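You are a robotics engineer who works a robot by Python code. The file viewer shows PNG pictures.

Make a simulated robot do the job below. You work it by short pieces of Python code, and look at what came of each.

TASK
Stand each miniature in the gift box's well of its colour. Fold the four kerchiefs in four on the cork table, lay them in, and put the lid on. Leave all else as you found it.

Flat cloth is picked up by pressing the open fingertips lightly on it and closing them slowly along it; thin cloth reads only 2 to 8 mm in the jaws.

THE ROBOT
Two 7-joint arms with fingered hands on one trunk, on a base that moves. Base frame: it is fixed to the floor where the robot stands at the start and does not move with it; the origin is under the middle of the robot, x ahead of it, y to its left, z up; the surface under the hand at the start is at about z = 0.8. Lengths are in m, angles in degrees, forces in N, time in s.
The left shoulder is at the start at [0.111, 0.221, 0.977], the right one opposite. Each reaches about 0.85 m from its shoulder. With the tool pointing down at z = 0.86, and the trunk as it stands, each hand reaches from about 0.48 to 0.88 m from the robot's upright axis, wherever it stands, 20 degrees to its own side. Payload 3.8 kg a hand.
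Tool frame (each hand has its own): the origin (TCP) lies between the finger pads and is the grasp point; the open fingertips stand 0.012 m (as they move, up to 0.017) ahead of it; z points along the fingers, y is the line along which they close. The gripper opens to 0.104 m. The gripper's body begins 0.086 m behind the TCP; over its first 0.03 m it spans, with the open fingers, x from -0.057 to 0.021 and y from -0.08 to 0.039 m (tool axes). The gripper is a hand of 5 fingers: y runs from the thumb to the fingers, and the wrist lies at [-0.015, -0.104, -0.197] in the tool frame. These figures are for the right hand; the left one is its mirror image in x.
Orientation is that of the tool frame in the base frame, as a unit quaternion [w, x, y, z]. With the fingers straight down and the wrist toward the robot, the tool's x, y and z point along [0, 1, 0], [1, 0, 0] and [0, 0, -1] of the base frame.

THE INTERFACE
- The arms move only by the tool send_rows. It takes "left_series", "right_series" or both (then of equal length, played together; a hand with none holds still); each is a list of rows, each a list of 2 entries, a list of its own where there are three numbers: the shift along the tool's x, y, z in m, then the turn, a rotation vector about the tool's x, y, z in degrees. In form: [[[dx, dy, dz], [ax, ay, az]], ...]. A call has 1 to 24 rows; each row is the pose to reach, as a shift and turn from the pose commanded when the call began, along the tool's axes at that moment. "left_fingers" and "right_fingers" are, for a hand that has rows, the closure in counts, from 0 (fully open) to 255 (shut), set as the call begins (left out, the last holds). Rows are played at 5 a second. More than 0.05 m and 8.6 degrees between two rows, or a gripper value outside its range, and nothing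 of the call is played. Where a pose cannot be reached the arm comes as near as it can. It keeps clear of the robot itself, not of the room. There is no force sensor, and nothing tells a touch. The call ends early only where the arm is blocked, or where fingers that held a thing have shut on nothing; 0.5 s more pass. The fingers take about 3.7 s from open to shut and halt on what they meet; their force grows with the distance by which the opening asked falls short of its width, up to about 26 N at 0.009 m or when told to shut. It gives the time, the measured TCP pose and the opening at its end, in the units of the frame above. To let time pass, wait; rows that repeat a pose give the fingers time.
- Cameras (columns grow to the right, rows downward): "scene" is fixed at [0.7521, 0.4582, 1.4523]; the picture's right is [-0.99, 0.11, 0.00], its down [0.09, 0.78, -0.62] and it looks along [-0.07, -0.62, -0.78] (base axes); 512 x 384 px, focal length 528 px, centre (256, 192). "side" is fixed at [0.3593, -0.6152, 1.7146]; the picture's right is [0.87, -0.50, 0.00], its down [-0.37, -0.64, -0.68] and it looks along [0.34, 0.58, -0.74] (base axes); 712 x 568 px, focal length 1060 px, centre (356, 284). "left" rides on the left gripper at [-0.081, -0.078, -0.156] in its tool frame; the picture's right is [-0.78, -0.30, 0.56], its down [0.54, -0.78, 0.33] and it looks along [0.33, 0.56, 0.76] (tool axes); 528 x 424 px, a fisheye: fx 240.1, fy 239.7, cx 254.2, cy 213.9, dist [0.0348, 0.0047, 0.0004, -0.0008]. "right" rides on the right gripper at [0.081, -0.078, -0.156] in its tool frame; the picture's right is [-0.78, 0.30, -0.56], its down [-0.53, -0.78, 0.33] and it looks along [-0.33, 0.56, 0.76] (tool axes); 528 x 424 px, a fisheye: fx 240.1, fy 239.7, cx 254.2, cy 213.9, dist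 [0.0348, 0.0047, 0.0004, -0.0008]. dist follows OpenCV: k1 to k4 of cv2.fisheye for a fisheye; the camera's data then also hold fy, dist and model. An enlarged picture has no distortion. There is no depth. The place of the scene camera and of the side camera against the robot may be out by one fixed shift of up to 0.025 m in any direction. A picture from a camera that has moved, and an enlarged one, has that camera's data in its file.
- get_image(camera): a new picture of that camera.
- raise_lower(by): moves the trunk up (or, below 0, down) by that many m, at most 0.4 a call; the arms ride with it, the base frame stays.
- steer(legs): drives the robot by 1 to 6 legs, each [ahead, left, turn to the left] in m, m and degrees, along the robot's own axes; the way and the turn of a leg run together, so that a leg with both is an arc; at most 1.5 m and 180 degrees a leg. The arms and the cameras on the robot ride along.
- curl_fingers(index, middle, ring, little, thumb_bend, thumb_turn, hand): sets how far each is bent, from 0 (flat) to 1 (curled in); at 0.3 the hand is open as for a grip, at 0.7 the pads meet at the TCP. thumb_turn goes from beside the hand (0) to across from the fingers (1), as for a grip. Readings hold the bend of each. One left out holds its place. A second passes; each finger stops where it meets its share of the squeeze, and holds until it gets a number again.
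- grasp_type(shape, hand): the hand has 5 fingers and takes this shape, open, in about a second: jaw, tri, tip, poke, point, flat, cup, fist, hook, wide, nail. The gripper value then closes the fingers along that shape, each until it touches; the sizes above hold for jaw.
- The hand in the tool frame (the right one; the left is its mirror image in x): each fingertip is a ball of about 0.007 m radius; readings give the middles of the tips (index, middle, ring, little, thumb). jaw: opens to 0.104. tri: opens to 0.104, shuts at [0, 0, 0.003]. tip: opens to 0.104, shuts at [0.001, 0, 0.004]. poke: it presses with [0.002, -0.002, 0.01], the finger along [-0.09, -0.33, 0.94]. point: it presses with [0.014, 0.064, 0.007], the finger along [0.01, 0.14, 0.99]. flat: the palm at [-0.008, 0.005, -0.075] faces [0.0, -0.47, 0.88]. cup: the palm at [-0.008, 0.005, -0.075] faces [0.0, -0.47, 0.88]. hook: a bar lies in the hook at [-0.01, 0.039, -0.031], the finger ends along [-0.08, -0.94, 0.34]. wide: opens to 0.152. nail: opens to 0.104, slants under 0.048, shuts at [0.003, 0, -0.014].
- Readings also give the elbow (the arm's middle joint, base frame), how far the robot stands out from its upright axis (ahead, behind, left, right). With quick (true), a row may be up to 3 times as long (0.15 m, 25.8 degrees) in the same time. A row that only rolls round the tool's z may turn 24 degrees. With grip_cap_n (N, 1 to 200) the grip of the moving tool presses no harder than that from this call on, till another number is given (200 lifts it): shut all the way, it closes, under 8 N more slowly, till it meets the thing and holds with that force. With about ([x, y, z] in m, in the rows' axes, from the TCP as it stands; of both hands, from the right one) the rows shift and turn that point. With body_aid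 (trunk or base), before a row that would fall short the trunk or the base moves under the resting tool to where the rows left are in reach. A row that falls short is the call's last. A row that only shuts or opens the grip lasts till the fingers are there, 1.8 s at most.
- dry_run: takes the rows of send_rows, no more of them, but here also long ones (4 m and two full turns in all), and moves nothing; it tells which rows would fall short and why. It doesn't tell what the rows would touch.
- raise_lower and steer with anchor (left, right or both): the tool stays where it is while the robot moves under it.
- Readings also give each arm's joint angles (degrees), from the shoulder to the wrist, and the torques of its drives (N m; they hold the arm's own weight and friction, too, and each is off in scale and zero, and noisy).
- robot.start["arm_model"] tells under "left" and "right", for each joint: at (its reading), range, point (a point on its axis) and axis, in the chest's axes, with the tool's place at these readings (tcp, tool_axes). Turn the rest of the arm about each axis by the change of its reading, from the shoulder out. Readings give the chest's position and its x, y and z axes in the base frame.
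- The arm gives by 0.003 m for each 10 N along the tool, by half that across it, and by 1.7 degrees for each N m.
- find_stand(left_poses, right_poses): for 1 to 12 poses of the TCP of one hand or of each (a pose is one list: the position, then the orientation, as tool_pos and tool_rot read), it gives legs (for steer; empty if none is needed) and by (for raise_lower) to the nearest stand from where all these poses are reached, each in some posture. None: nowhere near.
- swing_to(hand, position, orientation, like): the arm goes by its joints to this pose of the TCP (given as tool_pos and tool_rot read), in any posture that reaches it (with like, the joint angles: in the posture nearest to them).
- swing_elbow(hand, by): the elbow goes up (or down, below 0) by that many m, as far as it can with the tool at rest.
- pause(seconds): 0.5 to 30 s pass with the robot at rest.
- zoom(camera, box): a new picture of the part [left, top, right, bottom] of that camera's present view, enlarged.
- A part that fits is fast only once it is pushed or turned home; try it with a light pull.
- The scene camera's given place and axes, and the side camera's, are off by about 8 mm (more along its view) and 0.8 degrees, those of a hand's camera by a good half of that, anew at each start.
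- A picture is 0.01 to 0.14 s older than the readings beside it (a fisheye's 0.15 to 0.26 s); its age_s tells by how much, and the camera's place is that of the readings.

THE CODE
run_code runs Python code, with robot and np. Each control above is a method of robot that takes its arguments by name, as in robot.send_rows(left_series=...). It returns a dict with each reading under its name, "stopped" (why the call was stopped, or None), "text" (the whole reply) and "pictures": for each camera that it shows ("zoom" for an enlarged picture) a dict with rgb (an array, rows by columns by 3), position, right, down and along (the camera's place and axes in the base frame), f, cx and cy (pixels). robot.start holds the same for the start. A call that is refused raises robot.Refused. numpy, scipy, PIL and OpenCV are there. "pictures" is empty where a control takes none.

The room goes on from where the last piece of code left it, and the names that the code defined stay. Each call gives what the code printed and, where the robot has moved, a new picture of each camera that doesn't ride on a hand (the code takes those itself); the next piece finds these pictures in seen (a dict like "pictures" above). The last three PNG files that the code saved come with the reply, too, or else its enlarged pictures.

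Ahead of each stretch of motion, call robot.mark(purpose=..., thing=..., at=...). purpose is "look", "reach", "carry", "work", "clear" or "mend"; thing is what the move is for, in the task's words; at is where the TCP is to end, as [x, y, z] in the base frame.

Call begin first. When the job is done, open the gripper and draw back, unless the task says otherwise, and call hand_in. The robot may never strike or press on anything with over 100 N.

Request:
begin()

```text
The code runs in /workdir/runs/start0.
t: 0.0
left_tool_pos: [0.553, 0.1905, 0.9765]
left_tool_rot: [0.003, 0.708, 0.706, 0.003]
left_opening: 0.1037
left_shape: jaw
left_bend: [0.3, 0.3, 0.3, 0.3, 0.3, 0.97]
left_fingertips: [[-0.0057, 0.0579, 0.0024], [0.0106, 0.0591, 0.005], [0.0278, 0.0587, 0.0004], [0.0427, 0.0564, -0.0185], [0.0011, -0.0587, 0.0023]]
left_joint angles: [115.6, 55.4, -60.5, 114.0, 74.1, -98.5, 52.5]
left_joint torques: [11.9, 0.01, 6.04, -1.51, -0.66, 0.47, -0.03]
left_elbow: [0.2961, 0.4468, 1.0067]
right_tool_pos: [0.4771, -0.1775, 0.9331]
right_tool_rot: [-0.001, 0.708, 0.706, 0.0]
right_opening: 0.1037
right_shape: jaw
right_bend: [0.3, 0.3, 0.3, 0.3, 0.3, 0.97]
right_fingertips: [[0.0069, 0.0581, 0.0032], [-0.0103, 0.0586, 0.004], [-0.0285, 0.0596, -0.0007], [-0.0423, 0.0571, -0.0186], [0.0001, -0.0586, 0.0018]]
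right_joint angles: [112.0, 63.8, -59.2, 132.7, 77.5, -98.5, 63.9]
right_joint torques: [9.61, 0.03, 7.21, -1.94, -0.74, 0.29, 0.02]
right_elbow: [0.263, -0.4722, 0.995]
trunk travel left (down, up): [-0.081, 0.375]
robot x, y, heading: [-0.0017, -0.0005, -0.0]
stands out: [0.63, 0.32, 0.52, 0.54]
chest position: [0.074, -0.0, 0.9913]
chest axes: [[0.9338, 0.0, -0.3579], [0.0, 1.0, 0.0], [0.3579, 0.0, 0.9338]]
at 0 s; pictures: scene, side
```

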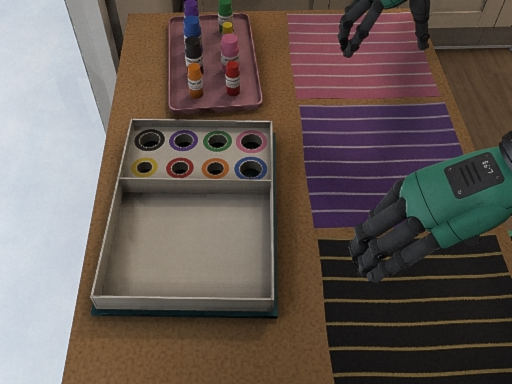

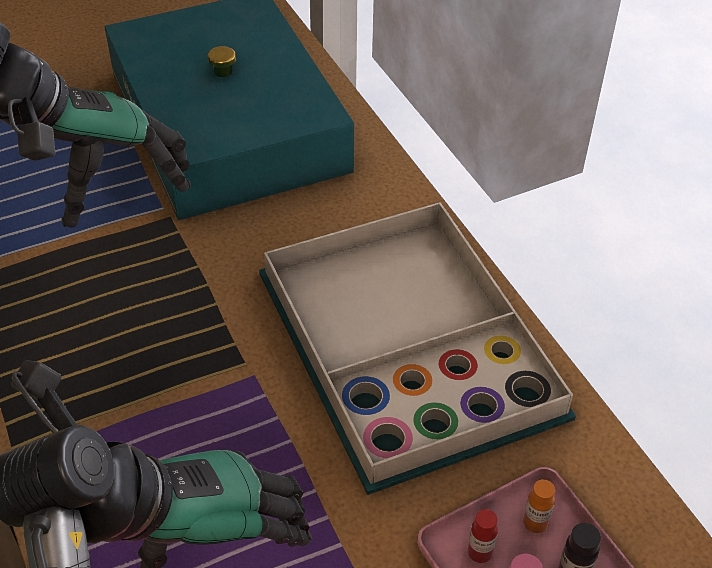

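```python
import numpy as np, cv2, json
from PIL import Image
print(robot.start.keys())
print(robot.start['arm_model'])
P={}
for c in ['scene','side','left','right']:
    r=robot.get_image(camera=c)
    p=r['pictures'][c]; P[c]=p
    print(c,{k:v for k,v in p.items() if k!='rgb'})
    Image.fromarray(p['rgb']).save(f'/workdir/{c}0.png')
print(r['text'])
import os; print(os.getcwd(), os.listdir('.'))
```

```text
dict_keys(['stopped', 'text', 't', 'left_tool_pos', 'left_tool_rot', 'left_opening', 'left_shape', 'left_bend', 'left_fingertips', 'left_joint angles', 'left_joint torques', 'left_elbow', 'right_tool_pos', 'right_tool_rot', 'right_opening', 'right_shape', 'right_bend', 'right_fingertips', 'right_joint angles', 'right_joint torques', 'right_elbow', 'trunk travel left (down, up)', 'robot x, y, heading', 'stands out', 'chest position', 'chest axes', 'pictures', 'arm_model'])
{'left': {'at': [115.64, 55.42, -60.51, 113.97, 74.08, -98.46, 52.51], 'range': [[-66.0, 170.0], [-23.0, 147.0], [-147.0, 147.0], [2.0, 144.0], [-164.0, 164.0], [-115.0, 115.0], [-172.0, 172.0]], 'point': [[0.0396, 0.1521, 0.0002], [0.0396, 0.2211, 0.0002], [0.0844, 0.2932, 0.0217], [0.2018, 0.4469, 0.0943], [0.2405, 0.3807, 0.1718], [0.2823, 0.2054, 0.3032], [0.3292, 0.2054, 0.2745]], 'axis': [[0.0, -1.0, 0.0], [-0.4331, 0.0, 0.9013], [-0.5116, -0.8233, -0.2458], [0.7423, -0.2794, -0.6091], [-0.1876, 0.7859, -0.5892], [-0.4151, -0.6071, -0.6776], [-0.853, 0.0005, 0.522]], 'slides': [False, False, False, False, False, False, False], 'tcp': [0.4519, 0.1904, 0.158], 'tool_axes': [[0.0014, 1.0, 0.0014], [0.9302, -0.0018, 0.3671], [0.3671, 0.0008, -0.9302]]}, 'right': {'at': [111.99, 63.77, -59.19, 132.68, 77.47, -98.5, 63.94], 'range': [[-66.0, 170.0], [-23.0, 147.0], [-147.0, 147.0], [2.0, 144.0],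 [-164.0, 164.0], [-115.0, 115.0], [-172.0, 172.0]], 'point': [[0.0396, -0.1521, 0.0002], [0.0396, -0.2211, 0.0002], [0.0755, -0.2997, 0.0147], [0.1747, -0.4718, 0.0711], [0.2052, -0.3906, 0.1371], [0.2289, -0.1928, 0.2373], [0.2755, -0.1927, 0.2081]], 'axis': [[0.0, -1.0, 0.0], [0.3747, 0.0, -0.9271], [0.4098, -0.897, 0.1656], [-0.7479, -0.2264, 0.6241], [0.1062, 0.8872, 0.4491], [0.4775, -0.4417, 0.7596], [0.847, 0.0012, -0.5317]], 'slides': [False, False, False, False, False, False, False], 'tcp': [0.3968, -0.1774, 0.0903], 'tool_axes': [[0.0004, 1.0, 0.0029], [0.9343, -0.0014, 0.3564], [0.3564, 0.0026, -0.9343]]}}
scene {'position': array([0.7521, 0.4582, 1.4523]), 'right': array([-0.9937,  0.1117,  0.    ]), 'down': array([ 0.0873,  0.7765, -0.624 ]), 'along': array([-0.0697, -0.6201, -0.7814]), 'f': 527.5, 'cx': 256.0, 'cy': 192.0, 'age_s': 0.072}
side {'position': array([ 0.3593, -0.6152,  1.7146]), 'right': array([ 0.8656, -0.5007,  0.    ]), 'down': array([-0.3694, -0.6387, -0.675 ]), 'along': array([ 0.338 ,  0.5843, -0.7378]), 'f': 1059.9, 'cx': 356.0, 'cy': 284.0, 'age_s': 0.103}
left {'position': array([0.4739, 0.1088, 1.1308]), 'right': array([-0.291 , -0.7756, -0.5603]), 'down': array([-0.7734,  0.5354, -0.3396]), 'along': array([ 0.5633,  0.3345, -0.7556]), 'f': 240.1, 'cx': 254.2, 'cy': 213.9, 'fy': 239.7, 'dist': array([ 0.0348,  0.0047,  0.0004, -0.0008]), 'model': 'fisheye', 'age_s': 0.177}
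right {'position': array([ 0.3996, -0.0973,  1.0899]), 'right': array([ 0.2972, -0.7775,  0.5543]), 'down': array([-0.7772, -0.5342, -0.3326]), 'along': array([ 0.5546, -0.332 , -0.763 ]), 'f': 240.1, 'cx': 254.2, 'cy': 213.9, 'fy': 239.7, 'dist': array([ 0.0348,  0.0047,  0.0004, -0.0008]), 'model': 'fisheye', 'age_s': 0.238}
taken
/workdir/runs/start0 ['now.json', '.link', '.new', '.mark', '.shown', 'printed.txt', 'pics']
at 0 s; pictures: side0.png, left0.png, right0.png
```

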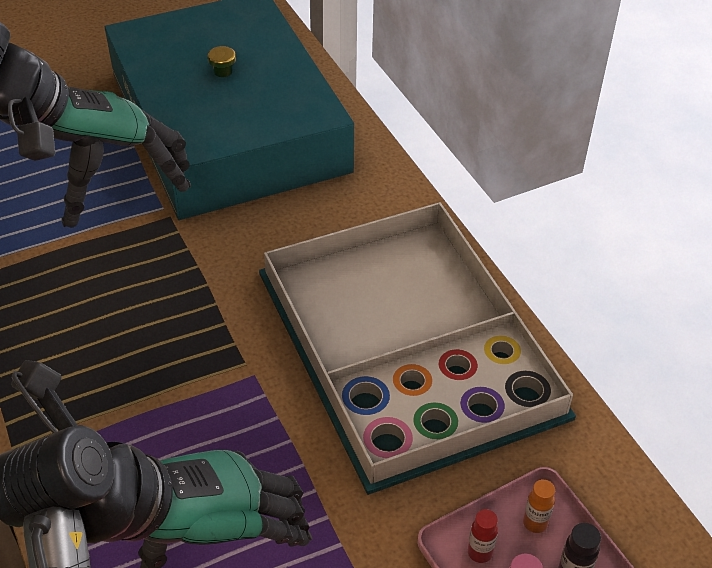

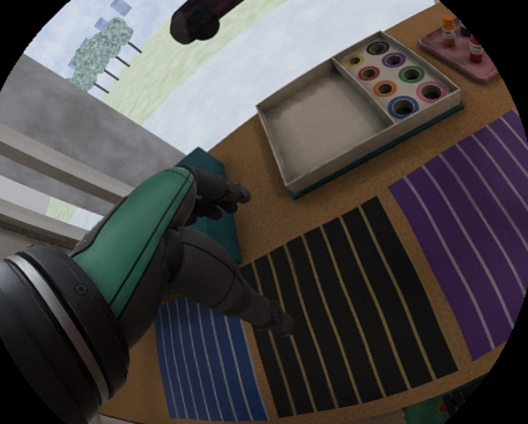

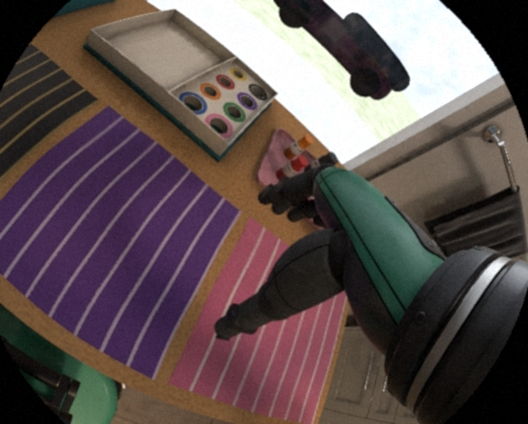

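```python
def Z(cam,box,name=None):
    r=robot.zoom(camera=cam,box=box); p=r['pictures']['zoom']
    if name: Image.fromarray(p['rgb']).save(f'/workdir/{name}.png')
    return p
z1=Z('scene',[150,0,280,120],'z1'); print({k:v for k,v in z1.items() if k!='rgb'}, z1['rgb'].shape)
z2=Z('scene',[110,105,290,205],'z2'); print({k:v for k,v in z2.items() if k!='rgb'}, z2['rgb'].shape)
z3=Z('side',[400,440,660,568],'z3'); print({k:v for k,v in z3.items() if k!='rgb'}, z3['rgb'].shape)
```

```text
{'position': array([0.7521, 0.4582, 1.4523]), 'right': array([-0.9937,  0.1117,  0.    ]), 'down': array([ 0.0873,  0.7765, -0.624 ]), 'along': array([-0.0697, -0.6201, -0.7814]), 'f': 1688.1, 'cx': 387.2, 'cy': 614.4, 'age_s': 0.072} (384, 512, 3)
{'position': array([0.7521, 0.4582, 1.4523]), 'right': array([-0.9937,  0.1117,  0.    ]), 'down': array([ 0.0873,  0.7765, -0.624 ]), 'along': array([-0.0697, -0.6201, -0.7814]), 'f': 1500.5, 'cx': 415.3, 'cy': 297.2, 'age_s': 0.072} (384, 512, 3)
{'position': array([ 0.3593, -0.6152,  1.7146]), 'right': array([ 0.8656, -0.5007,  0.    ]), 'down': array([-0.3694, -0.6387, -0.675 ]), 'along': array([ 0.338 ,  0.5843, -0.7378]), 'f': 2902.5, 'cx': -120.5, 'cy': -209.7, 'age_s': 0.103} (568, 712, 3)
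at 0 s; pictures: z1.png, z2.png, z3.png
```

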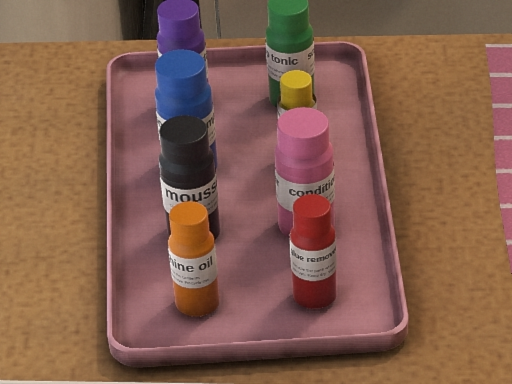

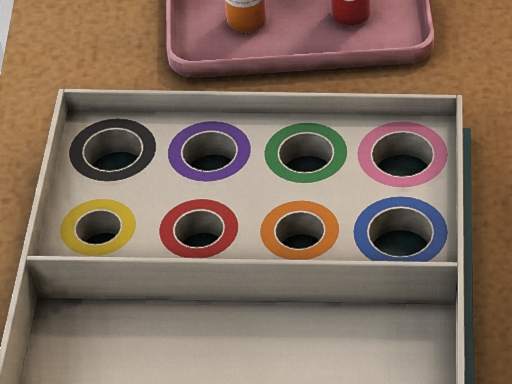

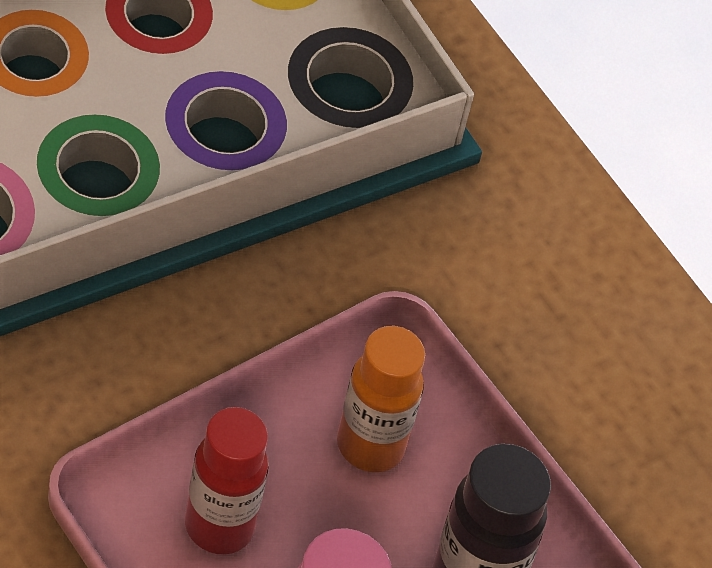

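```python
from scipy.spatial.transform import Rotation as Rot
from scipy.optimize import least_squares
def ray(p,u,v):
    if p.get('model')=='fisheye':
        K=np.array([[p['f'],0,p['cx']],[0,p['fy'],p['cy']],[0,0,1.]])
        x=(u-p['cx'])/p['f']; y=(v-p['cy'])/p['fy']; rd=np.hypot(x,y); th=rd; k=p['dist']
        for _ in range(20):
            th=rd/(1+k[0]*th**2+k[1]*th**4+k[2]*th**6+k[3]*th**8)
        d=np.array([x/max(rd,1e-9)*np.sin(th),y/max(rd,1e-9)*np.sin(th),np.cos(th)])
    else:
        d=np.array([(u-p['cx'])/p['f'],(v-p['cy'])/p.get('fy',p['f']),1.])
    w=d[0]*np.array(p['right'])+d[1]*np.array(p['down'])+d[2]*np.array(p['along'])
    return np.array(p['position']),w/np.linalg.norm(w)
def proj(p,X):
    X=np.asarray(X,float); d=X-np.array(p['position'])
    x=d@np.array(p['right']); y=d@np.array(p['down']); z=d@np.array(p['along'])
    if p.get('model')=='fisheye':
        r=np.hypot(x,y); th=np.arctan2(r,z); k=p['dist']
        rd=th*(1+k[0]*th**2+k[1]*th**4+k[2]*th**6+k[3]*th**8)
        return np.stack([p['cx']+p['f']*rd*x/np.maximum(r,1e-9),p['cy']+p['fy']*rd*y/np.maximum(r,1e-9)],-1)
    return np.stack([p['cx']+p['f']*x/z,p['cy']+p.get('fy',p['f'])*y/z],-1)
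def onz(p,u,v,z):
    o,d=ray(p,u,v); return o+d*(z-o[2])/d[2]
def tri(*obs):
    A=np.zeros((3,3));b=np.zeros(3)
    R=[ray(*o) for o in obs]
    for o,d in R:
        M=np.eye(3)-np.outer(d,d);A+=M;b+=M@o
    X=np.linalg.solve(A,b)
    return X,[float(np.linalg.norm(np.cross(X-o,d))) for o,d in R]
np.set_printoptions(precision=4,suppress=True,linewidth=160)
z4=Z('side',[320,300,590,500],'z4')
z5=Z('scene',[70,110,300,330],'z5')
z6=Z('side',[90,0,370,230],'z6')
for z in (z4,z5,z6): print(z['f'],z['cx'],z['cy'])
```

```text
2795.0 94.9 -21.9
920.8 379.9 143.1
2617.5 667.2 701.4
at 0 s; pictures: z4.png, z5.png, z6.png
```

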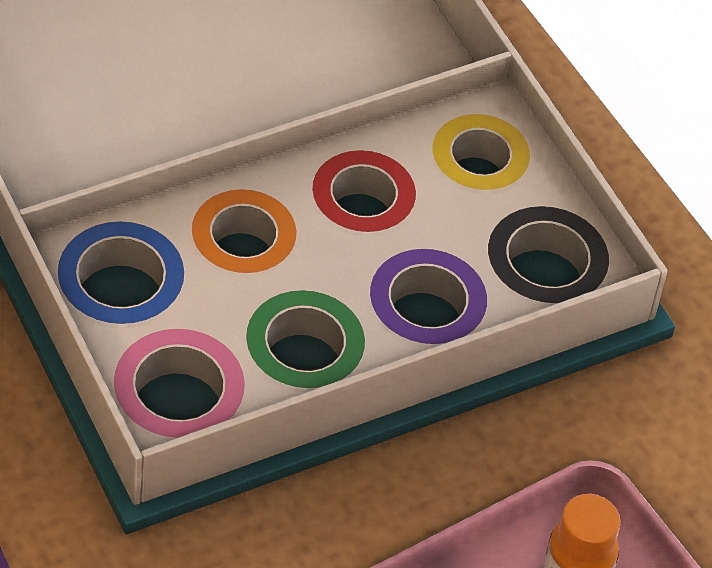

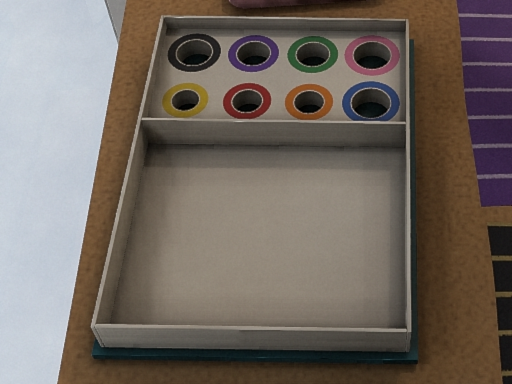

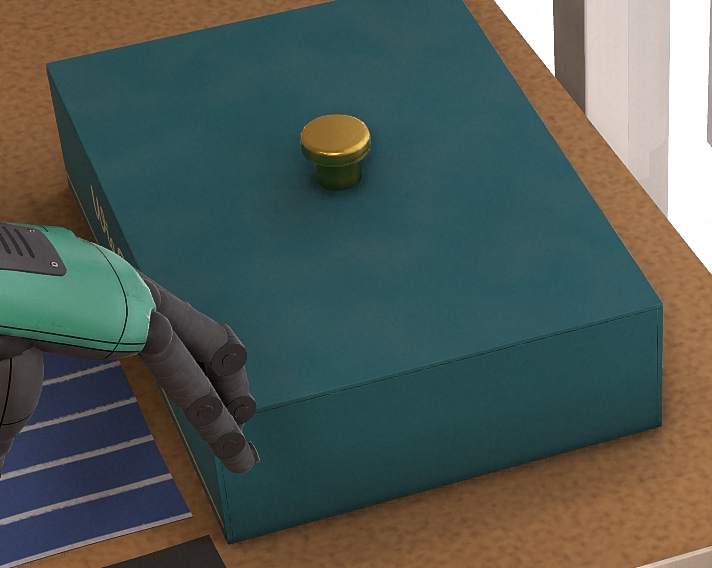

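```python
z7=Z('left',[320,10,510,140],'z7')
z8=Z('right',[150,50,340,200],'z8')
z9=Z('left',[240,30,480,210],'z9')
for z in (z7,z8,z9): print({k:v for k,v in z.items() if k!='rgb'}, z['rgb'].shape)
```

```text
{'position': array([0.4739, 0.1088, 1.1308]), 'right': array([-0.291 , -0.7756, -0.5603]), 'down': array([-0.7734,  0.5354, -0.3396]), 'along': array([ 0.5633,  0.3345, -0.7556]), 'f': 284.6, 'cx': -82.4, 'cy': 610.0, 'age_s': 0.177} (528, 528, 3)
{'position': array([ 0.3996, -0.0973,  1.0899]), 'right': array([ 0.2972, -0.7775,  0.5543]), 'down': array([-0.7772, -0.5342, -0.3326]), 'along': array([ 0.5546, -0.332 , -0.763 ]), 'f': 539.9, 'cx': 292.3, 'cy': 510.1, 'age_s': 0.238} (528, 528, 3)
{'position': array([0.4739, 0.1088, 1.1308]), 'right': array([-0.291 , -0.7756, -0.5603]), 'down': array([-0.7734,  0.5354, -0.3396]), 'along': array([ 0.5633,  0.3345, -0.7556]), 'f': 238.2, 'cx': 17.1, 'cy': 510.6, 'age_s': 0.177} (528, 528, 3)
at 0 s; pictures: z7.png, z8.png, z9.png
```

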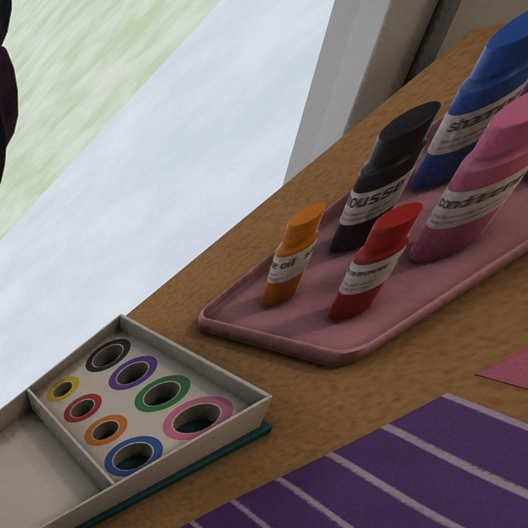

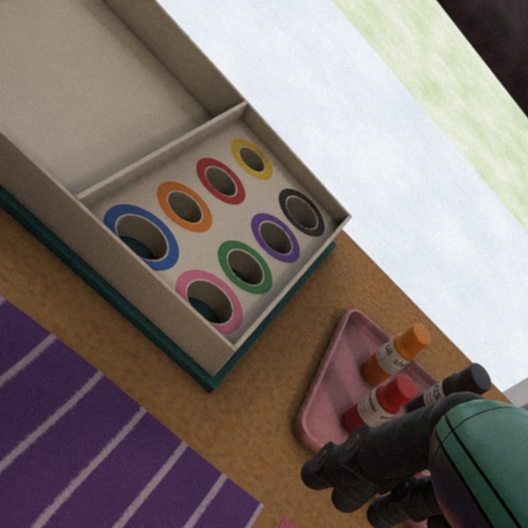

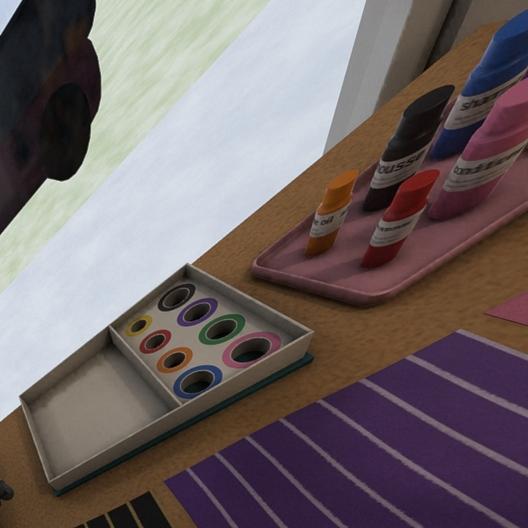

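```python
names=['black','purple','green','pink','yellow','red','orange','blue']
obs=[] # (camkey, pic, name,u,v,sigma)
def add(key,p,d,s=1.0):
    for n,(u,v) in d.items(): obs.append((key,p,n,u,v,s))
add('scene',z2,dict(zip(names,[(112.5,149.5),(209.5,151),(306,152),(402.5,154),(98.5,226.5),(199,228),(299.5,229.5),(400.5,231)])))
add('side',z4,dict(zip(names,[(548.5,254.5),(428.5,296),(305.5,338.5),(179,382.5),(481,151),(364,191),(244,231),(121,272)])))
add('left',z7,dict(zip(names,[(108.5,355.5),(133,373),(163,393),(198,417),(63,389),(83,408.5),(106,430),(133,456)])))
add('right',z8,dict(zip(names,[(301.5,212),(275.5,237.5),(245,266),(209.5,301.5),(252,159),(220.5,181),(184.5,206.5),(141,237)])))
add('scene',z5,{'Bpm':(161.5,15),'Bmm':(408.5,18.5),'Bmp':(411,332),'Bpp':(92,328)})
add('side',z4,{'Bpm':(666.5,270),'Bmm':(137,456)},1.5)
add('side',P['side'],{'Bmp':(264,253),'Bpp':(441,203)})
add('left',z9,{'Bpm':(189,263),'Bmm':(314,332),'Bmp':(50,484),'Bpp':(19,397)})
add('right',z8,{'Bpm':(352,216),'Bmm':(233,351)})
add('scene',z1,{'orange_t':(188.5,214),'red_t':(312,208),'black_t':(183.5,132)})
add('side',z3,{'orange_t':(394.5,351),'red_t':(237,433),'black_t':(510,479)})
add('left',z7,{'orange_t':(308,213),'red_t':(402,215),'black_t':(413,118)},2)
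add('right',z8,{'orange_t':(421,334),'red_t':(405,386),'black_t':(479,378)},2)
# cloth corners
add('scene',P['scene'],{'pur_pm':(299.5,106),'pur_pp':(312.5,226),'blk_pm':(318.5,239.5),'pnk_pp':(295,99.5),'pnk_pm':(287,14)})
add('side',P['side'],{'pur_pp':(256.5,376.5),'blk_pm':(245,363.5),'blk_pp':(171,217.5)})
add('left',P['left'],{'pur_pp':(388,187),'blk_pm':(377,196),'blk_mm':(458,371),'pur_mp':(472,360)})
add('left',z7,{'pur_pm':(445,394),'pnk_pp':(476,376)})
add('right',P['right'],{'pur_pm':(240,211),'pur_pp':(109,106),'blk_pm':(97,99),'pnk_pp':(248,218),'pur_mm':(155,379),'pnk_mp':(169,384)})
for n in sorted(set(o[2] for o in obs)):
    oo=[(o[1],o[3],o[4]) for o in obs if o[2]==n]
    if len(oo)>1:
        X,e=tri(*oo); print(n,X,np.round(np.array(e)*1000,1),[o[0] for o in obs if o[2]==n])
```

```text
Bmm [ 0.6534 -0.1376  0.8539] [17.   5.9  6.6 12.6] ['scene', 'side', 'left', 'right']
Bmp [0.6909 0.1625 0.852 ] [7.4 2.7 5.9] ['scene', 'side', 'left']
Bpm [ 0.8754 -0.1671  0.8526] [18.9  7.6  4.8 12.4] ['scene', 'side', 'left', 'right']
Bpp [0.9157 0.1361 0.8496] [10.9  6.2  7.7] ['scene', 'side', 'left']
black [ 0.8476 -0.1305  0.8394] [17.8  7.7  4.6 12.5] ['scene', 'side', 'left', 'right']
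black_t [ 0.7716 -0.3129  0.8856] [19.2  7.1  4.5 14.2] ['scene', 'side', 'left', 'right']
blk_pm [0.6117 0.0617 0.8187] [9.8 6.5 5.2 9. ] ['scene', 'side', 'left', 'right']
blue [ 0.6952 -0.0549  0.841 ] [15.1  6.4  5.5 11.7] ['scene', 'side', 'left', 'right']
green [ 0.7415 -0.1169  0.8405] [16.6  6.8  4.9 12.6] ['scene', 'side', 'left', 'right']
orange [ 0.7481 -0.0617  0.8404] [15.8  6.5  5.2 11.7] ['scene', 'side', 'left', 'right']
orange_t [ 0.7716 -0.2523  0.8784] [18.9  7.5  5.2 13.6] ['scene', 'side', 'left', 'right']
pink [ 0.6888 -0.1102  0.8408] [15.6  6.5  5.1 12.3] ['scene', 'side', 'left', 'right']
pnk_pp [ 0.5987 -0.2212  0.8183] [18.9  5.2 14.9] ['scene', 'left', 'right']
pur_pm [ 0.5959 -0.201   0.8233] [16.7  5.8 12.5] ['scene', 'left', 'right']
pur_pp [0.6149 0.0401 0.818 ] [12.5  6.4  6.4  9.7] ['scene', 'side', 'left', 'right']
purple [ 0.7946 -0.1237  0.8397] [17.2  7.1  5.1 12.3] ['scene', 'side', 'left', 'right']
red [ 0.801  -0.0684  0.8396] [16.6  6.8  5.1 11.8] ['scene', 'side', 'left', 'right']
red_t [ 0.7074 -0.2514  0.8779] [18.3  6.4  4.8 13.6] ['scene', 'side', 'left', 'right']
yellow [ 0.8541 -0.0752  0.8397] [16.9  7.2  4.9 11.7] ['scene', 'side', 'left', 'right']
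at 0 s; pictures: none, as the robot has not moved
```

```python
S=robot.start
def RQ(q): return Rot.from_quat([q[1],q[2],q[3],q[0]])
def tips(r,h): return np.array(r[h+'_tool_pos'])+RQ(r[h+'_tool_rot']).apply(np.array(r[h+'_fingertips']))
def draw(p,pts,name,scale=1,col=(255,255,0),rad=None):
    im=np.ascontiguousarray(p['rgb']).copy()
    if scale!=1: im=cv2.resize(im,None,fx=scale,fy=scale,interpolation=cv2.INTER_CUBIC)
    for X in pts:
        u,v=proj(p,X)*scale
        if abs(u)<1e4 and abs(v)<1e4:
            cv2.circle(im,(int(round(u)),int(round(v))),2,col,-1)
            if rad:
                rr=p['f']*rad/np.linalg.norm(np.array(X)-p['position'])*scale
                cv2.circle(im,(int(round(u)),int(round(v))),int(rr),col,1)
    Image.fromarray(im).save(f'/workdir/{name}.png')
za=Z('side',[40,110,220,250]); draw(za,tips(S,'left'),'za',rad=0.007)
zb=Z('scene',[330,200,450,290]); draw(zb,tips(S,'left'),'zb',rad=0.007)
zc=Z('scene',[325,0,445,90]); draw(zc,tips(S,'right'),'zc',rad=0.007)
```

```text
at 0 s; pictures: za.png, zb.png, zc.png
```

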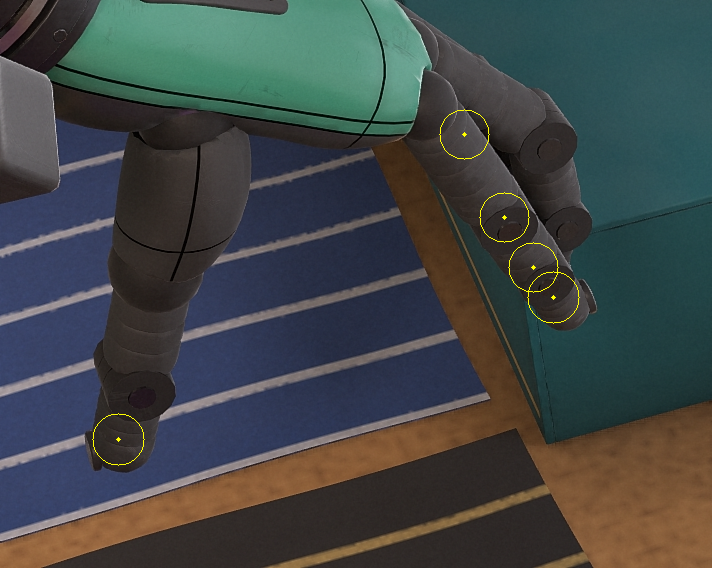

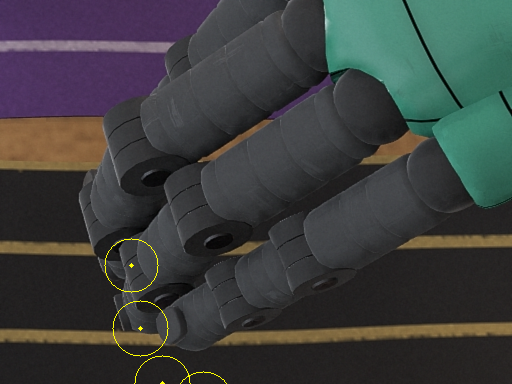

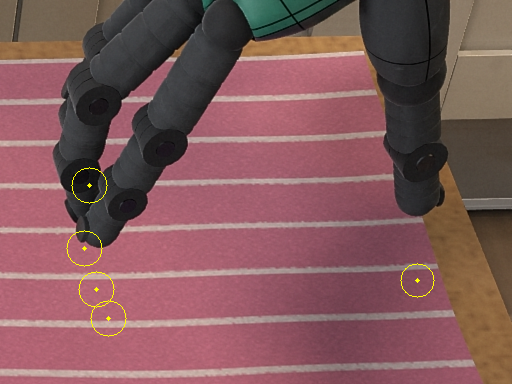

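```python
zd=Z('left',[170,160,330,350]); draw(zd,tips(S,'left'),'zd',rad=0.007)
ze=Z('right',[190,160,350,350]); draw(ze,tips(S,'right'),'ze',rad=0.007)
print(proj(zd,tips(S,'left')),proj(ze,tips(S,'right')))
```

```text
[[246.6863 107.2213]
 [217.8758 130.6823]
 [177.919  151.1329]
 [115.5821 160.8983]
 [342.9466 446.9516]] [[238.9795 105.8961]
 [271.6798 130.1739]
 [313.931  149.05  ]
 [371.1731 158.4338]
 [141.8196 438.2216]]
at 0 s; pictures: zd.png, ze.png
```

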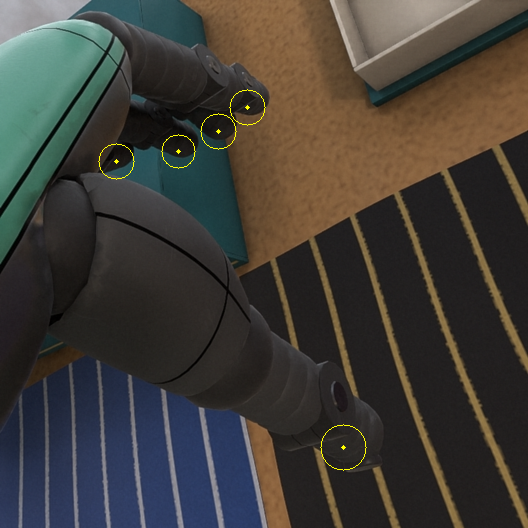

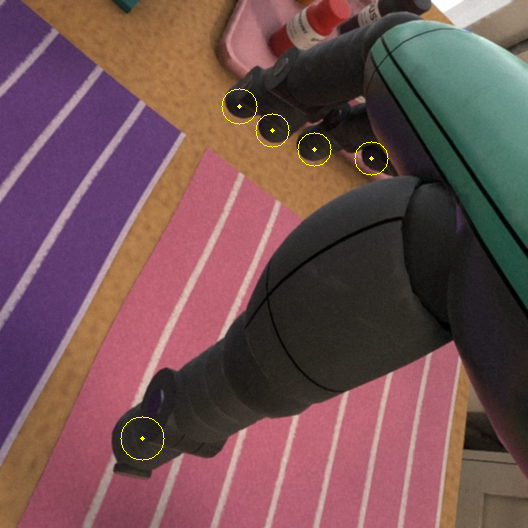

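```python
TL=tips(S,'left');TR=tips(S,'right')
known={'Lth':TL[4],'Lix':TL[0],'Llit':TL[3],'Rth':TR[4],'Rix':TR[0],'Rmid':TR[1],'Rring':TR[2],'Lmid':TL[1]}
add('side',za,{'Lth':(123,446),'Lix':(563,305)},5)
add('scene',zb,{'Llit':(186,322)},5)
add('scene',zc,{'Rth':(418,193),'Rix':(101,225)},4)
add('left',zd,{'Lth':(357,441),'Lix':(250,98),'Lmid':(221,122)},3)
add('right',ze,{'Rth':(136,441),'Rix':(238,104),'Rmid':(271,128),'Rring':(315,147)},3)
CAMS=['scene','side','left','right']
CORR={c:np.zeros(6) for c in CAMS}
def corr(key,p,c=None):
    c=CORR[key] if c is None else c
    A=np.array([p['right'],p['down'],p['along']],float).T
    U,_,Vt=np.linalg.svd(A);A=U@Vt
    A2=A@Rot.from_rotvec(c[:3]).as_matrix()
    q=dict(p); q['right'],q['down'],q['along']=A2.T
    q['position']=np.array(p['position'])+(c[3:] if key in('scene','side') else A@c[3:])
    return q
def bundle(planes,verbose=True):
    cnt={}
    for o in obs: cnt.setdefault(o[2],[]).append(o)
    inpl={n for g in planes for n in g}
    pn=[n for n in cnt if len(cnt[n])>1 or n in known or n in inpl]
    X0=[]
    for n in pn:
        if n in known: X0.append(known[n])
        elif len(cnt[n])>1: X0.append(tri(*[(corr(o[0],o[1]),o[3],o[4]) for o in cnt[n]])[0])
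        else: o=cnt[n][0]; X0.append(onz(corr(o[0],o[1]),o[3],o[4],0.8))
    x0=np.r_[np.concatenate([CORR[c] for c in CAMS]),np.zeros(3),np.array(X0).ravel()]
    idx={n:i for i,n in enumerate(pn)}
    use=[o for o in obs if o[2] in idx]
    def f(x,detail=False):
        C={c:x[6*i:6*i+6] for i,c in enumerate(CAMS)}; sh=x[24:27]; X=x[27:].reshape(-1,3)
        r=[];cache={}
        for k,p,n,u,v,s in use:
            if id(p) not in cache: cache[id(p)]=corr(k,p,C[k])
            e=(proj(cache[id(p)],X[idx[n]])-[u,v]); r+=list(e/s)
            if detail and np.abs(e/s).max()>2: print(k,n,e)
        for c in CAMS:
            fx=c in('scene','side')
            r+=list(C[c][:3]/np.radians(0.55 if fx else 0.35))
            r+=list((C[c][3:]-(sh if fx else 0))/(0.007 if fx else 0.004))
        r+=list(sh/0.014)
        for n in known:
            if n in idx: r+=list((X[idx[n]]-known[n])/0.002)
        for g in planes:
            zz=np.array([X[idx[n],2] for n in g if n in idx]); r+=list((zz-zz.mean())/0.0005)
        return np.array(r)
    s=least_squares(f,x0,loss='soft_l1',x_scale=0.01)
    f(s.x,True)
    for i,c in enumerate(CAMS):
        CORR[c]=s.x[6*i:6*i+6]
        if verbose: print(c,np.degrees(CORR[c][:3]),CORR[c][3:])
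    X=s.x[27:].reshape(-1,3); print('cost',s.cost,len(s.fun))
    return {n:X[i] for n,i in idx.items()}
planes=[names,['Bpm','Bmm','Bmp','Bpp'],['pur_pm','pur_pp','blk_pm','pnk_pp','pnk_pm','blk_pp','blk_mm','pur_mp','pur_mm','pnk_mp']]
PT=bundle(planes)
for n,X in PT.items(): print(n,X)
```

```text
scene pnk_pp [2.1754 0.306 ]
scene [-0.6393  0.0947 -0.065 ] [-0.0058  0.0018 -0.0258]
side [ 0.3542  0.2903 -0.3333] [-0.0051  0.0101 -0.0103]
left [-0.4837 -0.161   0.7854] [-0.0012  0.0015  0.0019]
right [-0.0187  0.1363 -0.3224] [0.0004 0.001  0.0043]
cost 20.053416458285188 253
black [ 0.8457 -0.1222  0.83  ]
purple [ 0.7933 -0.1155  0.83  ]
green [ 0.7411 -0.1088  0.8302]
pink [ 0.6888 -0.1022  0.8301]
yellow [ 0.8526 -0.067   0.8303]
red [ 0.8003 -0.0603  0.8301]
orange [ 0.7481 -0.0536  0.8302]
blue [ 0.6959 -0.0468  0.8301]
Bpm [ 0.873  -0.1584  0.8433]
Bmm [ 0.6536 -0.1296  0.843 ]
Bmp [0.6914 0.175  0.8431]
Bpp [0.9114 0.1472 0.8431]
orange_t [ 0.7688 -0.2433  0.8686]
red_t [ 0.7055 -0.2425  0.868 ]
black_t [ 0.7685 -0.303   0.8759]
pur_pm [ 0.5967 -0.1997  0.8044]
pur_pp [0.6171 0.0493 0.8045]
blk_pm [0.6142 0.0713 0.8045]
pnk_pp [ 0.5972 -0.216   0.8043]
pnk_pm [ 0.5769 -0.4711  0.8044]
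blk_pp [0.6352 0.3217 0.8044]
blk_mm [0.3635 0.0905 0.8044]
pur_mp [0.367  0.0702 0.8044]
pur_mm [ 0.3453 -0.1839  0.8044]
pnk_mp [ 0.3453 -0.2013  0.8044]
Lth [0.4936 0.1914 0.9736]
Lix [0.611  0.1848 0.9747]
Llit [0.6103 0.2341 0.9947]
Rth [ 0.4186 -0.1771  0.9318]
Rix [ 0.5344 -0.1712  0.9307]
Lmid [0.6123 0.2011 0.9722]
Rmid [ 0.5356 -0.1882  0.9291]
Rring [ 0.5367 -0.2065  0.934 ]
at 0 s; pictures: none, as the robot has not moved
```

```python
def ortho(p,z,x0,x1,y0,y1,res=0.002,grid=0.05):
    xs=np.arange(x1,x0,-res); ys=np.arange(y1,y0,-res)
    Y,X=np.meshgrid(ys,xs); W=np.stack([X,Y,np.full_like(X,z)],-1)
    uv=proj(p,W).astype(np.float32)
    im=cv2.remap(np.ascontiguousarray(p['rgb']),uv[...,0],uv[...,1],cv2.INTER_CUBIC)
    im[((W-p['position'])@p['along'])<0.0]=0
    if grid:
        ov=im.copy()
        for g in np.arange(np.ceil(x0/grid)*grid,x1,grid):
            r=int(round((x1-g)/res)); cv2.line(ov,(0,r),(im.shape[1],r),(255,255,255),1)
        for g in np.arange(np.ceil(y0/grid)*grid,y1,grid):
            c=int(round((y1-g)/res)); cv2.line(ov,(c,0),(c,im.shape[0]),(255,255,255),1)
        im=cv2.addWeighted(im,0.75,ov,0.25,0)
        for g in np.arange(np.ceil(x0/grid)*grid,x1,grid):
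            r=int(round((x1-g)/res)); cv2.putText(im,f'{g:.2f}',(0,r-2),0,0.35,(0,255,255),1)
        for g in np.arange(np.ceil(y0/grid)*grid,y1,grid):
            c=int(round((y1-g)/res)); cv2.putText(im,f'{g:.2f}',(c+1,10),0,0.35,(0,255,255),1)
    return im
def save(im,n): Image.fromarray(im).save(f'/workdir/{n}.png')
ims={c:ortho(corr(c,P[c]),0.803,0.2,1.05,-0.7,0.9,0.0015,0.1) for c in CAMS}
save(np.vstack([ims['scene'],ims['side']]),'o1'); save(np.vstack([ims['left'],ims['right']]),'o2')
```

```text
at 0 s; pictures: o1.png, o2.png
```

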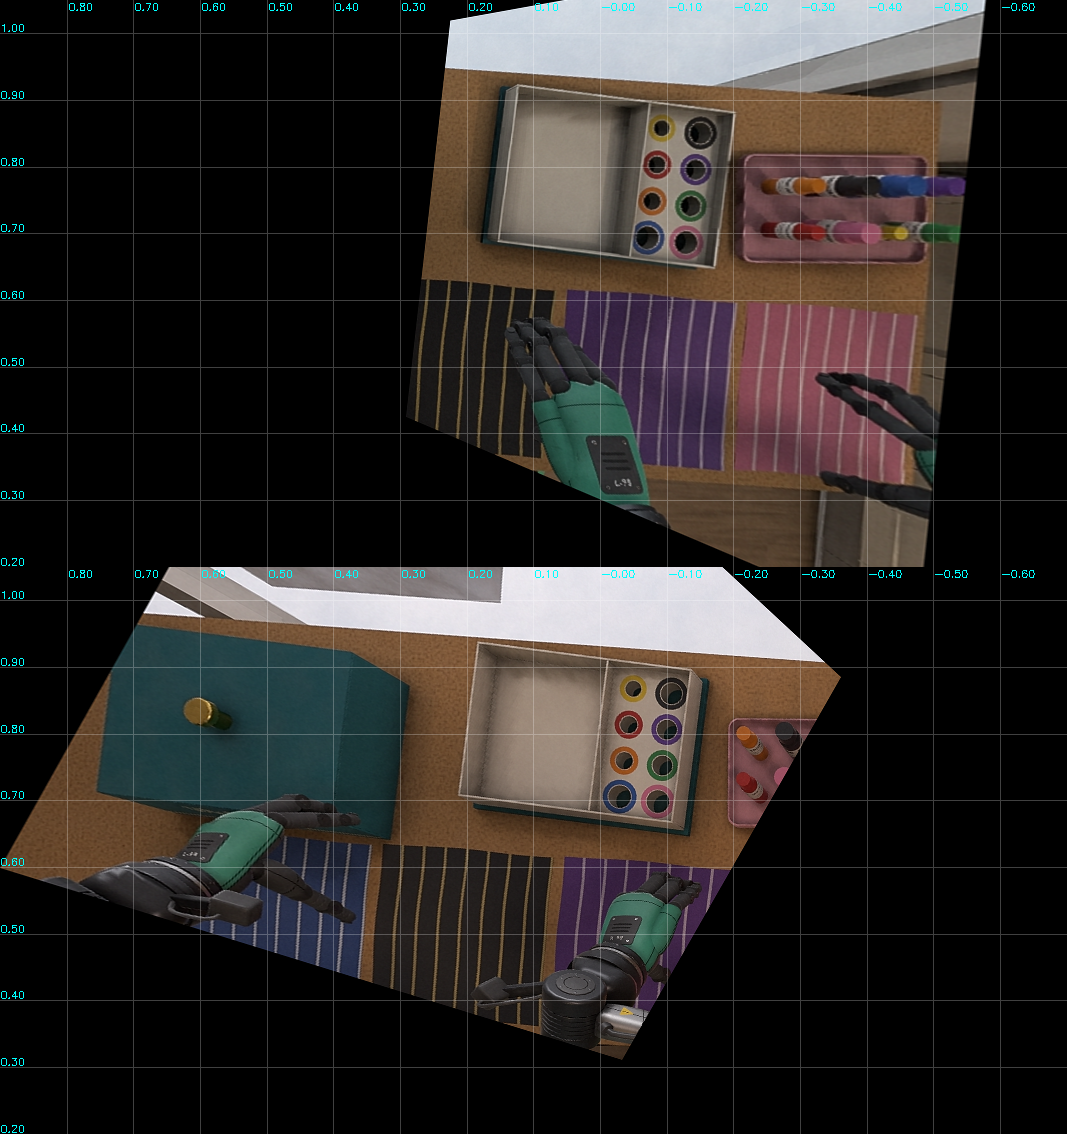

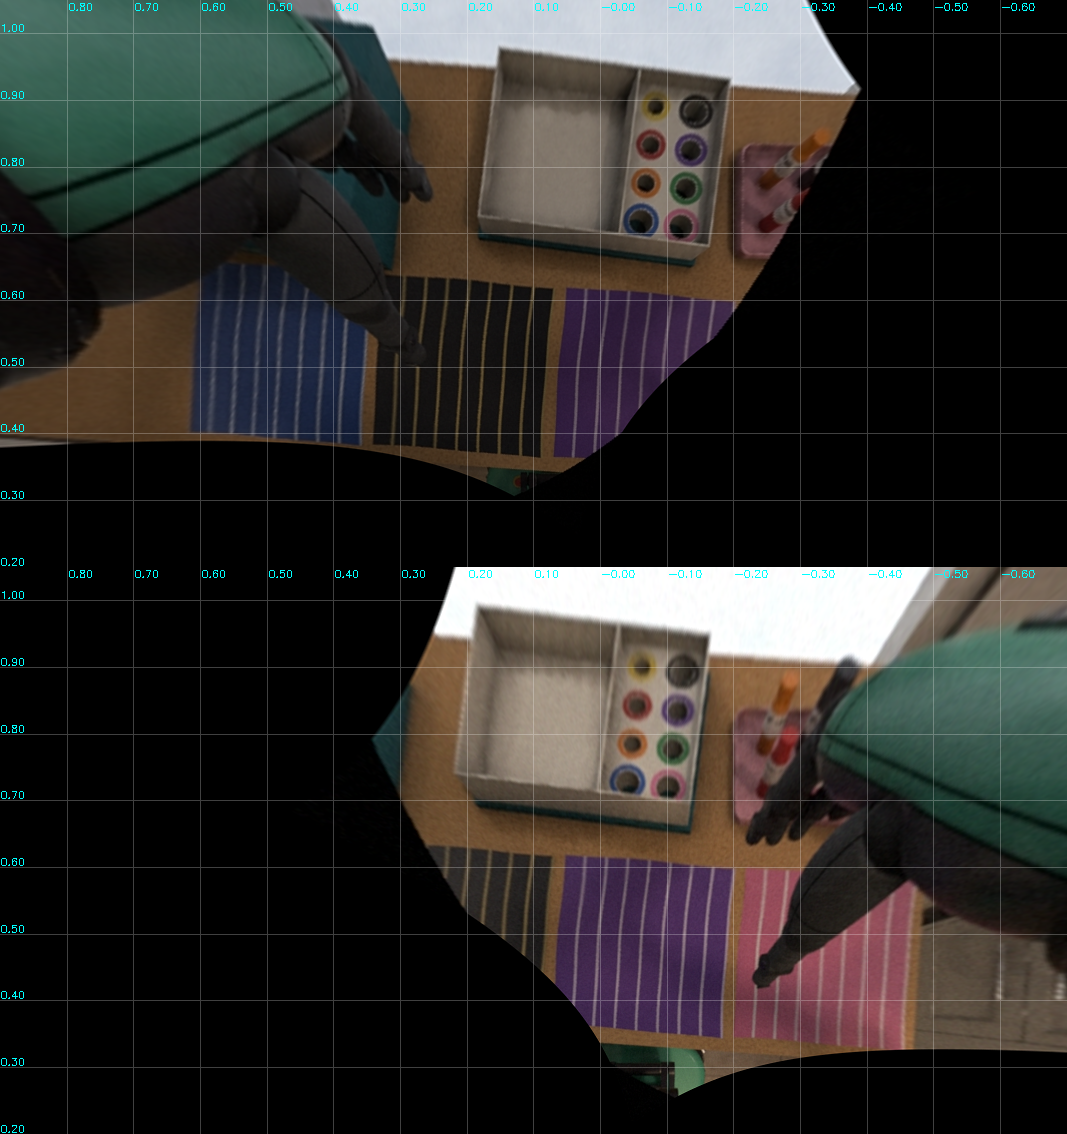

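```python
t1=Z('scene',[165,0,250,64],'t1')
t2=Z('scene',[165,40,250,104],'t2')
t3=Z('left',[425,0,505,80],'t3')
```

```text
at 0 s; pictures: t1.png, t2.png, t3.png
```

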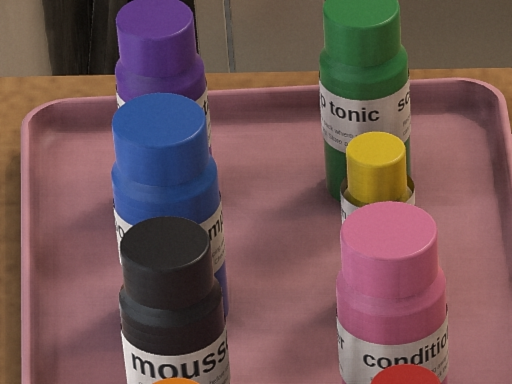

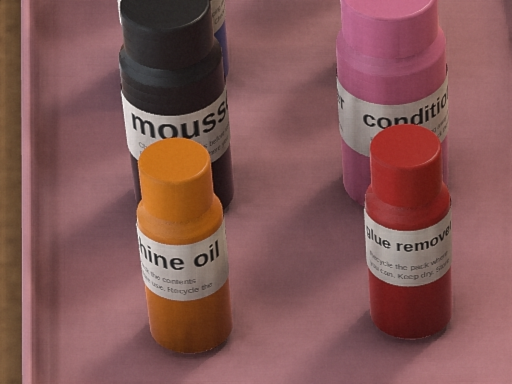

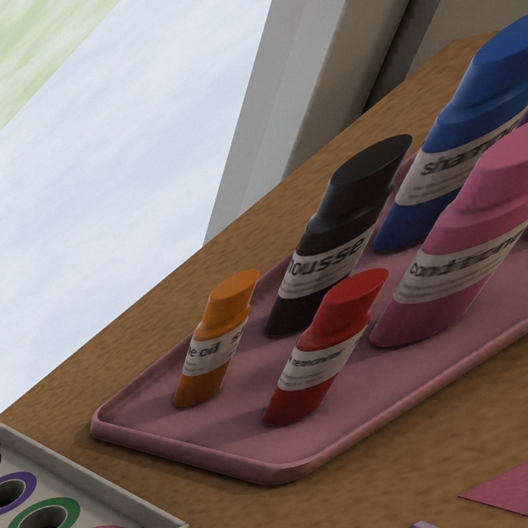

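```python
c1=corr('scene',t1);c2=corr('scene',t2)
def ony(p,u,v,y):
    o,d=ray(p,u,v); return o+d*(y-o[1])/d[1]
tops={'purple':(c1,155,19,77,91,-0.423),'blue':(c1,156,122,89,109,-0.363),'black':(c1,165,246,89,107,-0.303),'green':(c1,361,2,76,90,-0.423),'yellow':(c1,376,151,59,73,-0.363),'pink':(c1,389,234,96,112,-0.303),'orange':(c2,174.5,163,71,87,-0.243),'red':(c2,405,148,70,85,-0.243)}
for n,(c,u,v,w,wb,y) in tops.items():
    X=ony(c,u,v,y); d=(X-c['position'])@c['along']; print(n,X,'cap',w*d/c['f'],'body',wb*(d+0.015)/c['f'])
print(onz(c2,191,324,0.806),onz(c2,410,311,0.806),onz(c1,365,178,0.806))
print(proj(corr('side',z3),[[0.7055,-0.303,0.88],[0.7055,-0.303,0.885]]))
# well diameters
c4=corr('side',z4)
for n,w in zip(names,[81,78,78,89,58,66,66,87]):
    d=(PT[n]-c4['position'])@c4['along']; print(n,w*d/c4['f'])
AM=S['arm_model']
def chest(r): 
    T=np.eye(4);T[:3,:3]=np.array(r['chest axes']).T;T[:3,3]=r['chest position'];return T
def fk(h,q,C,full=False):
    m=AM[h];T=np.eye(4);pts=[]
    for i in range(7):
        a=np.array(m['axis'][i]);a=a/np.linalg.norm(a);p=np.array(m['point'][i])
        pts.append((C@T@np.r_[p,1])[:3])
        R=Rot.from_rotvec(a*np.radians(q[i]-m['at'][i])).as_matrix()
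        Ti=np.eye(4);Ti[:3,:3]=R;Ti[:3,3]=p-R@p;T=T@Ti
    E=np.eye(4);E[:3,:3]=Rot.from_matrix(np.array(m['tool_axes']).T).as_matrix();E[:3,3]=m['tcp']
    W=C@T@E
    return (W,np.array(pts)) if full else W
W,pts=fk('right',S['right_joint angles'],chest(S),True);print(W,pts)
```

```text
purple [ 0.7673 -0.423   0.8723] cap 0.023721619884472245 body 0.028465907676404317
blue [ 0.7688 -0.363   0.8763] cap 0.026296834262167286 body 0.032722806576312935
black [ 0.7685 -0.303   0.8761] cap 0.025270240128652876 body 0.03088816819369648
green [ 0.7037 -0.423   0.8738] cap 0.02349321680070361 body 0.028247441440411917
yellow [ 0.7043 -0.363   0.8615] cap 0.017734062926619956 body 0.022288106288125806
pink [ 0.7047 -0.303   0.8751] cap 0.02741746960874713 body 0.032517836793493564
orange [ 0.7689 -0.243   0.8684] cap 0.019473231311740714 body 0.024273874376204103
red [ 0.7055 -0.243   0.868 ] cap 0.01930460693014571 body 0.02384413928939892
[ 0.7695 -0.2481  0.806 ] [ 0.7058 -0.2467  0.806 ] [ 0.7049 -0.4295  0.806 ]
[[351.8939 562.4966]
 [353.9453 554.6781]]
black 0.031691246002122746
purple 0.030124709235266767
green 0.029727112857383713
pink 0.0334714876717784
yellow 0.023409028578803087
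red 0.026307935915511088
orange 0.02597525712700017
blue 0.03380498678788867
[[ 0.0009  1.     -0.0019  0.4767]
 [ 1.     -0.0009  0.0021 -0.1775]
 [ 0.0021 -0.0019 -1.      0.9335]
 [ 0.      0.      0.      1.    ]] [[ 0.1111 -0.1521  0.9773]
 [ 0.1111 -0.2211  0.9773]
 [ 0.1497 -0.2997  0.978 ]
 [ 0.2624 -0.4719  0.9952]
 [ 0.3146 -0.3907  1.0459]
 [ 0.3726 -0.1929  1.1309]
 [ 0.4056 -0.1928  1.087 ]]
at 0 s; pictures: none, as the robot has not moved
```

```python
from scipy.spatial.transform import Slerp
R0=Rot.from_matrix(np.array([[0,1,0],[1,0,0],[0,0,-1.]]).T)
def ORI(yaw=0,pitch=0,roll=0):
    # yaw about base z; pitch>0 swings the fingers forward (tool z toward +tool y); roll about tool y
    return Rot.from_euler('z',yaw,degrees=True)*R0*Rot.from_euler('x',-pitch,degrees=True)*Rot.from_euler('y',roll,degrees=True)
def QW(R): x,y,z,w=R.as_quat(); return [float(w),float(x),float(y),float(z)]
LAST=dict(S)
CMD={h:(np.array(S[h+'_tool_pos']),RQ(S[h+'_tool_rot'])) for h in('left','right')}
def sync(h=None):
    for k in ([h] if h else ['left','right']): CMD[k]=(np.array(LAST[k+'_tool_pos']),RQ(LAST[k+'_tool_rot']))
def upd(r):
    for k,v in r.items():
        if k not in('pictures',): LAST[k]=v
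    return r
def rows_of(h,poses):
    p0,Rc=CMD[h]
    return [[[float(a) for a in Rc.inv().apply(np.array(p)-p0)],[float(a) for a in np.degrees((Rc.inv()*R).as_rotvec())]] for p,R in poses]
def dry(h,poses):
    r=robot.dry_run(**{h+'_series':rows_of(h,poses)}); return r['text']
print(ORI(0,20).apply([0,0,1]))
BT={'orange':[0.7688,-0.2433,0.8685],'black':[0.7685,-0.303,0.876],'blue':[0.7688,-0.363,0.8763],'purple':[0.7675,-0.423,0.8725],
    'red':[0.7055,-0.2427,0.868],'pink':[0.7047,-0.303,0.8751],'yellow':[0.7043,-0.363,0.8615],'green':[0.7037,-0.423,0.8738]}
for yaw in (0,30):
    print(yaw,dry('right',[([0.7675,-0.423,0.96],ORI(yaw)),([0.7675,-0.423,0.862],ORI(yaw)),([0.7675,-0.423,0.96],ORI(yaw)),([0.8526,-0.067,0.95],ORI(yaw)),([0.8526,-0.067,0.852],ORI(yaw))]))
```

```text
[ 0.342   0.     -0.9397]
0 right hand would fall short: row 4, 5 (row 4: the arm is stretched; short by 0.161 m and 0.0 degrees; no clear posture reaches the last pose from here; it does with the base 0.1 m ahead and 0.0 to the left; it does with the tool turned by [0.0, -30.0, 0.0] degrees about the base axes; with body_aid the robot looks for a place from which the rows are in reach)
right fingertips at the last pose, as now bent (base frame): [[0.91, -0.06, 0.85], [0.911, -0.077, 0.849], [0.911, -0.094, 0.853], [0.909, -0.109, 0.872], [0.793, -0.066, 0.851]]
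30 right hand would fall short: row 1, 2, 3, 4, 5 (row 1: the arm is stretched; short by 0.033 m and 3.0 degrees; no clear posture reaches the last pose from here; it does with the base 0.1 m ahead and 0.0 to the left; with body_aid the robot looks for a place from which the rows are in reach)
right fingertips at the last pose, as now bent (base frame): [[0.899, -0.032, 0.85], [0.909, -0.046, 0.849], [0.917, -0.061, 0.853], [0.923, -0.075, 0.872], [0.801, -0.096, 0.851]]
at 0 s; pictures: scene, side
```

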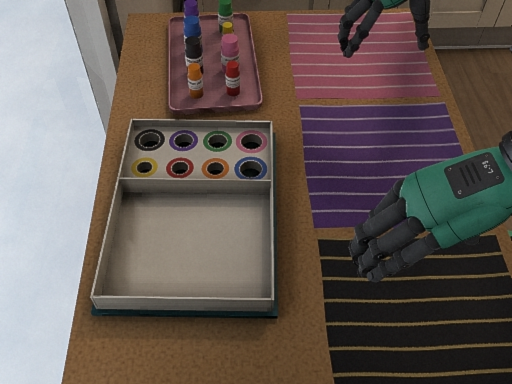

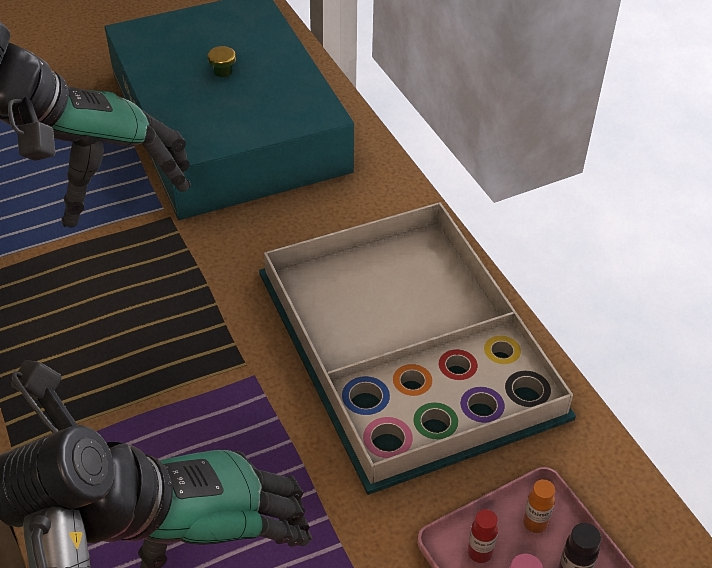

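```python
r=robot.find_stand(right_poses=[[0.7675,-0.423,0.96]+QW(ORI(0)),[0.8526,-0.067,0.95]+QW(ORI(0)),[0.8526,-0.067,0.852]+QW(ORI(0))]);print(r['text'])
b1=Z('right',[0,280,200,424],'b1')
b2=Z('left',[360,320,528,424],'b2')
b3=Z('scene',[400,0,512,260],'b3')
```

```text
legs: [[0.0, -0.15, 0.0], [0.0, 0.0, 60.0]]
by: 0.0
at 0 s; pictures: scene, side, b1.png, b2.png, b3.png
```

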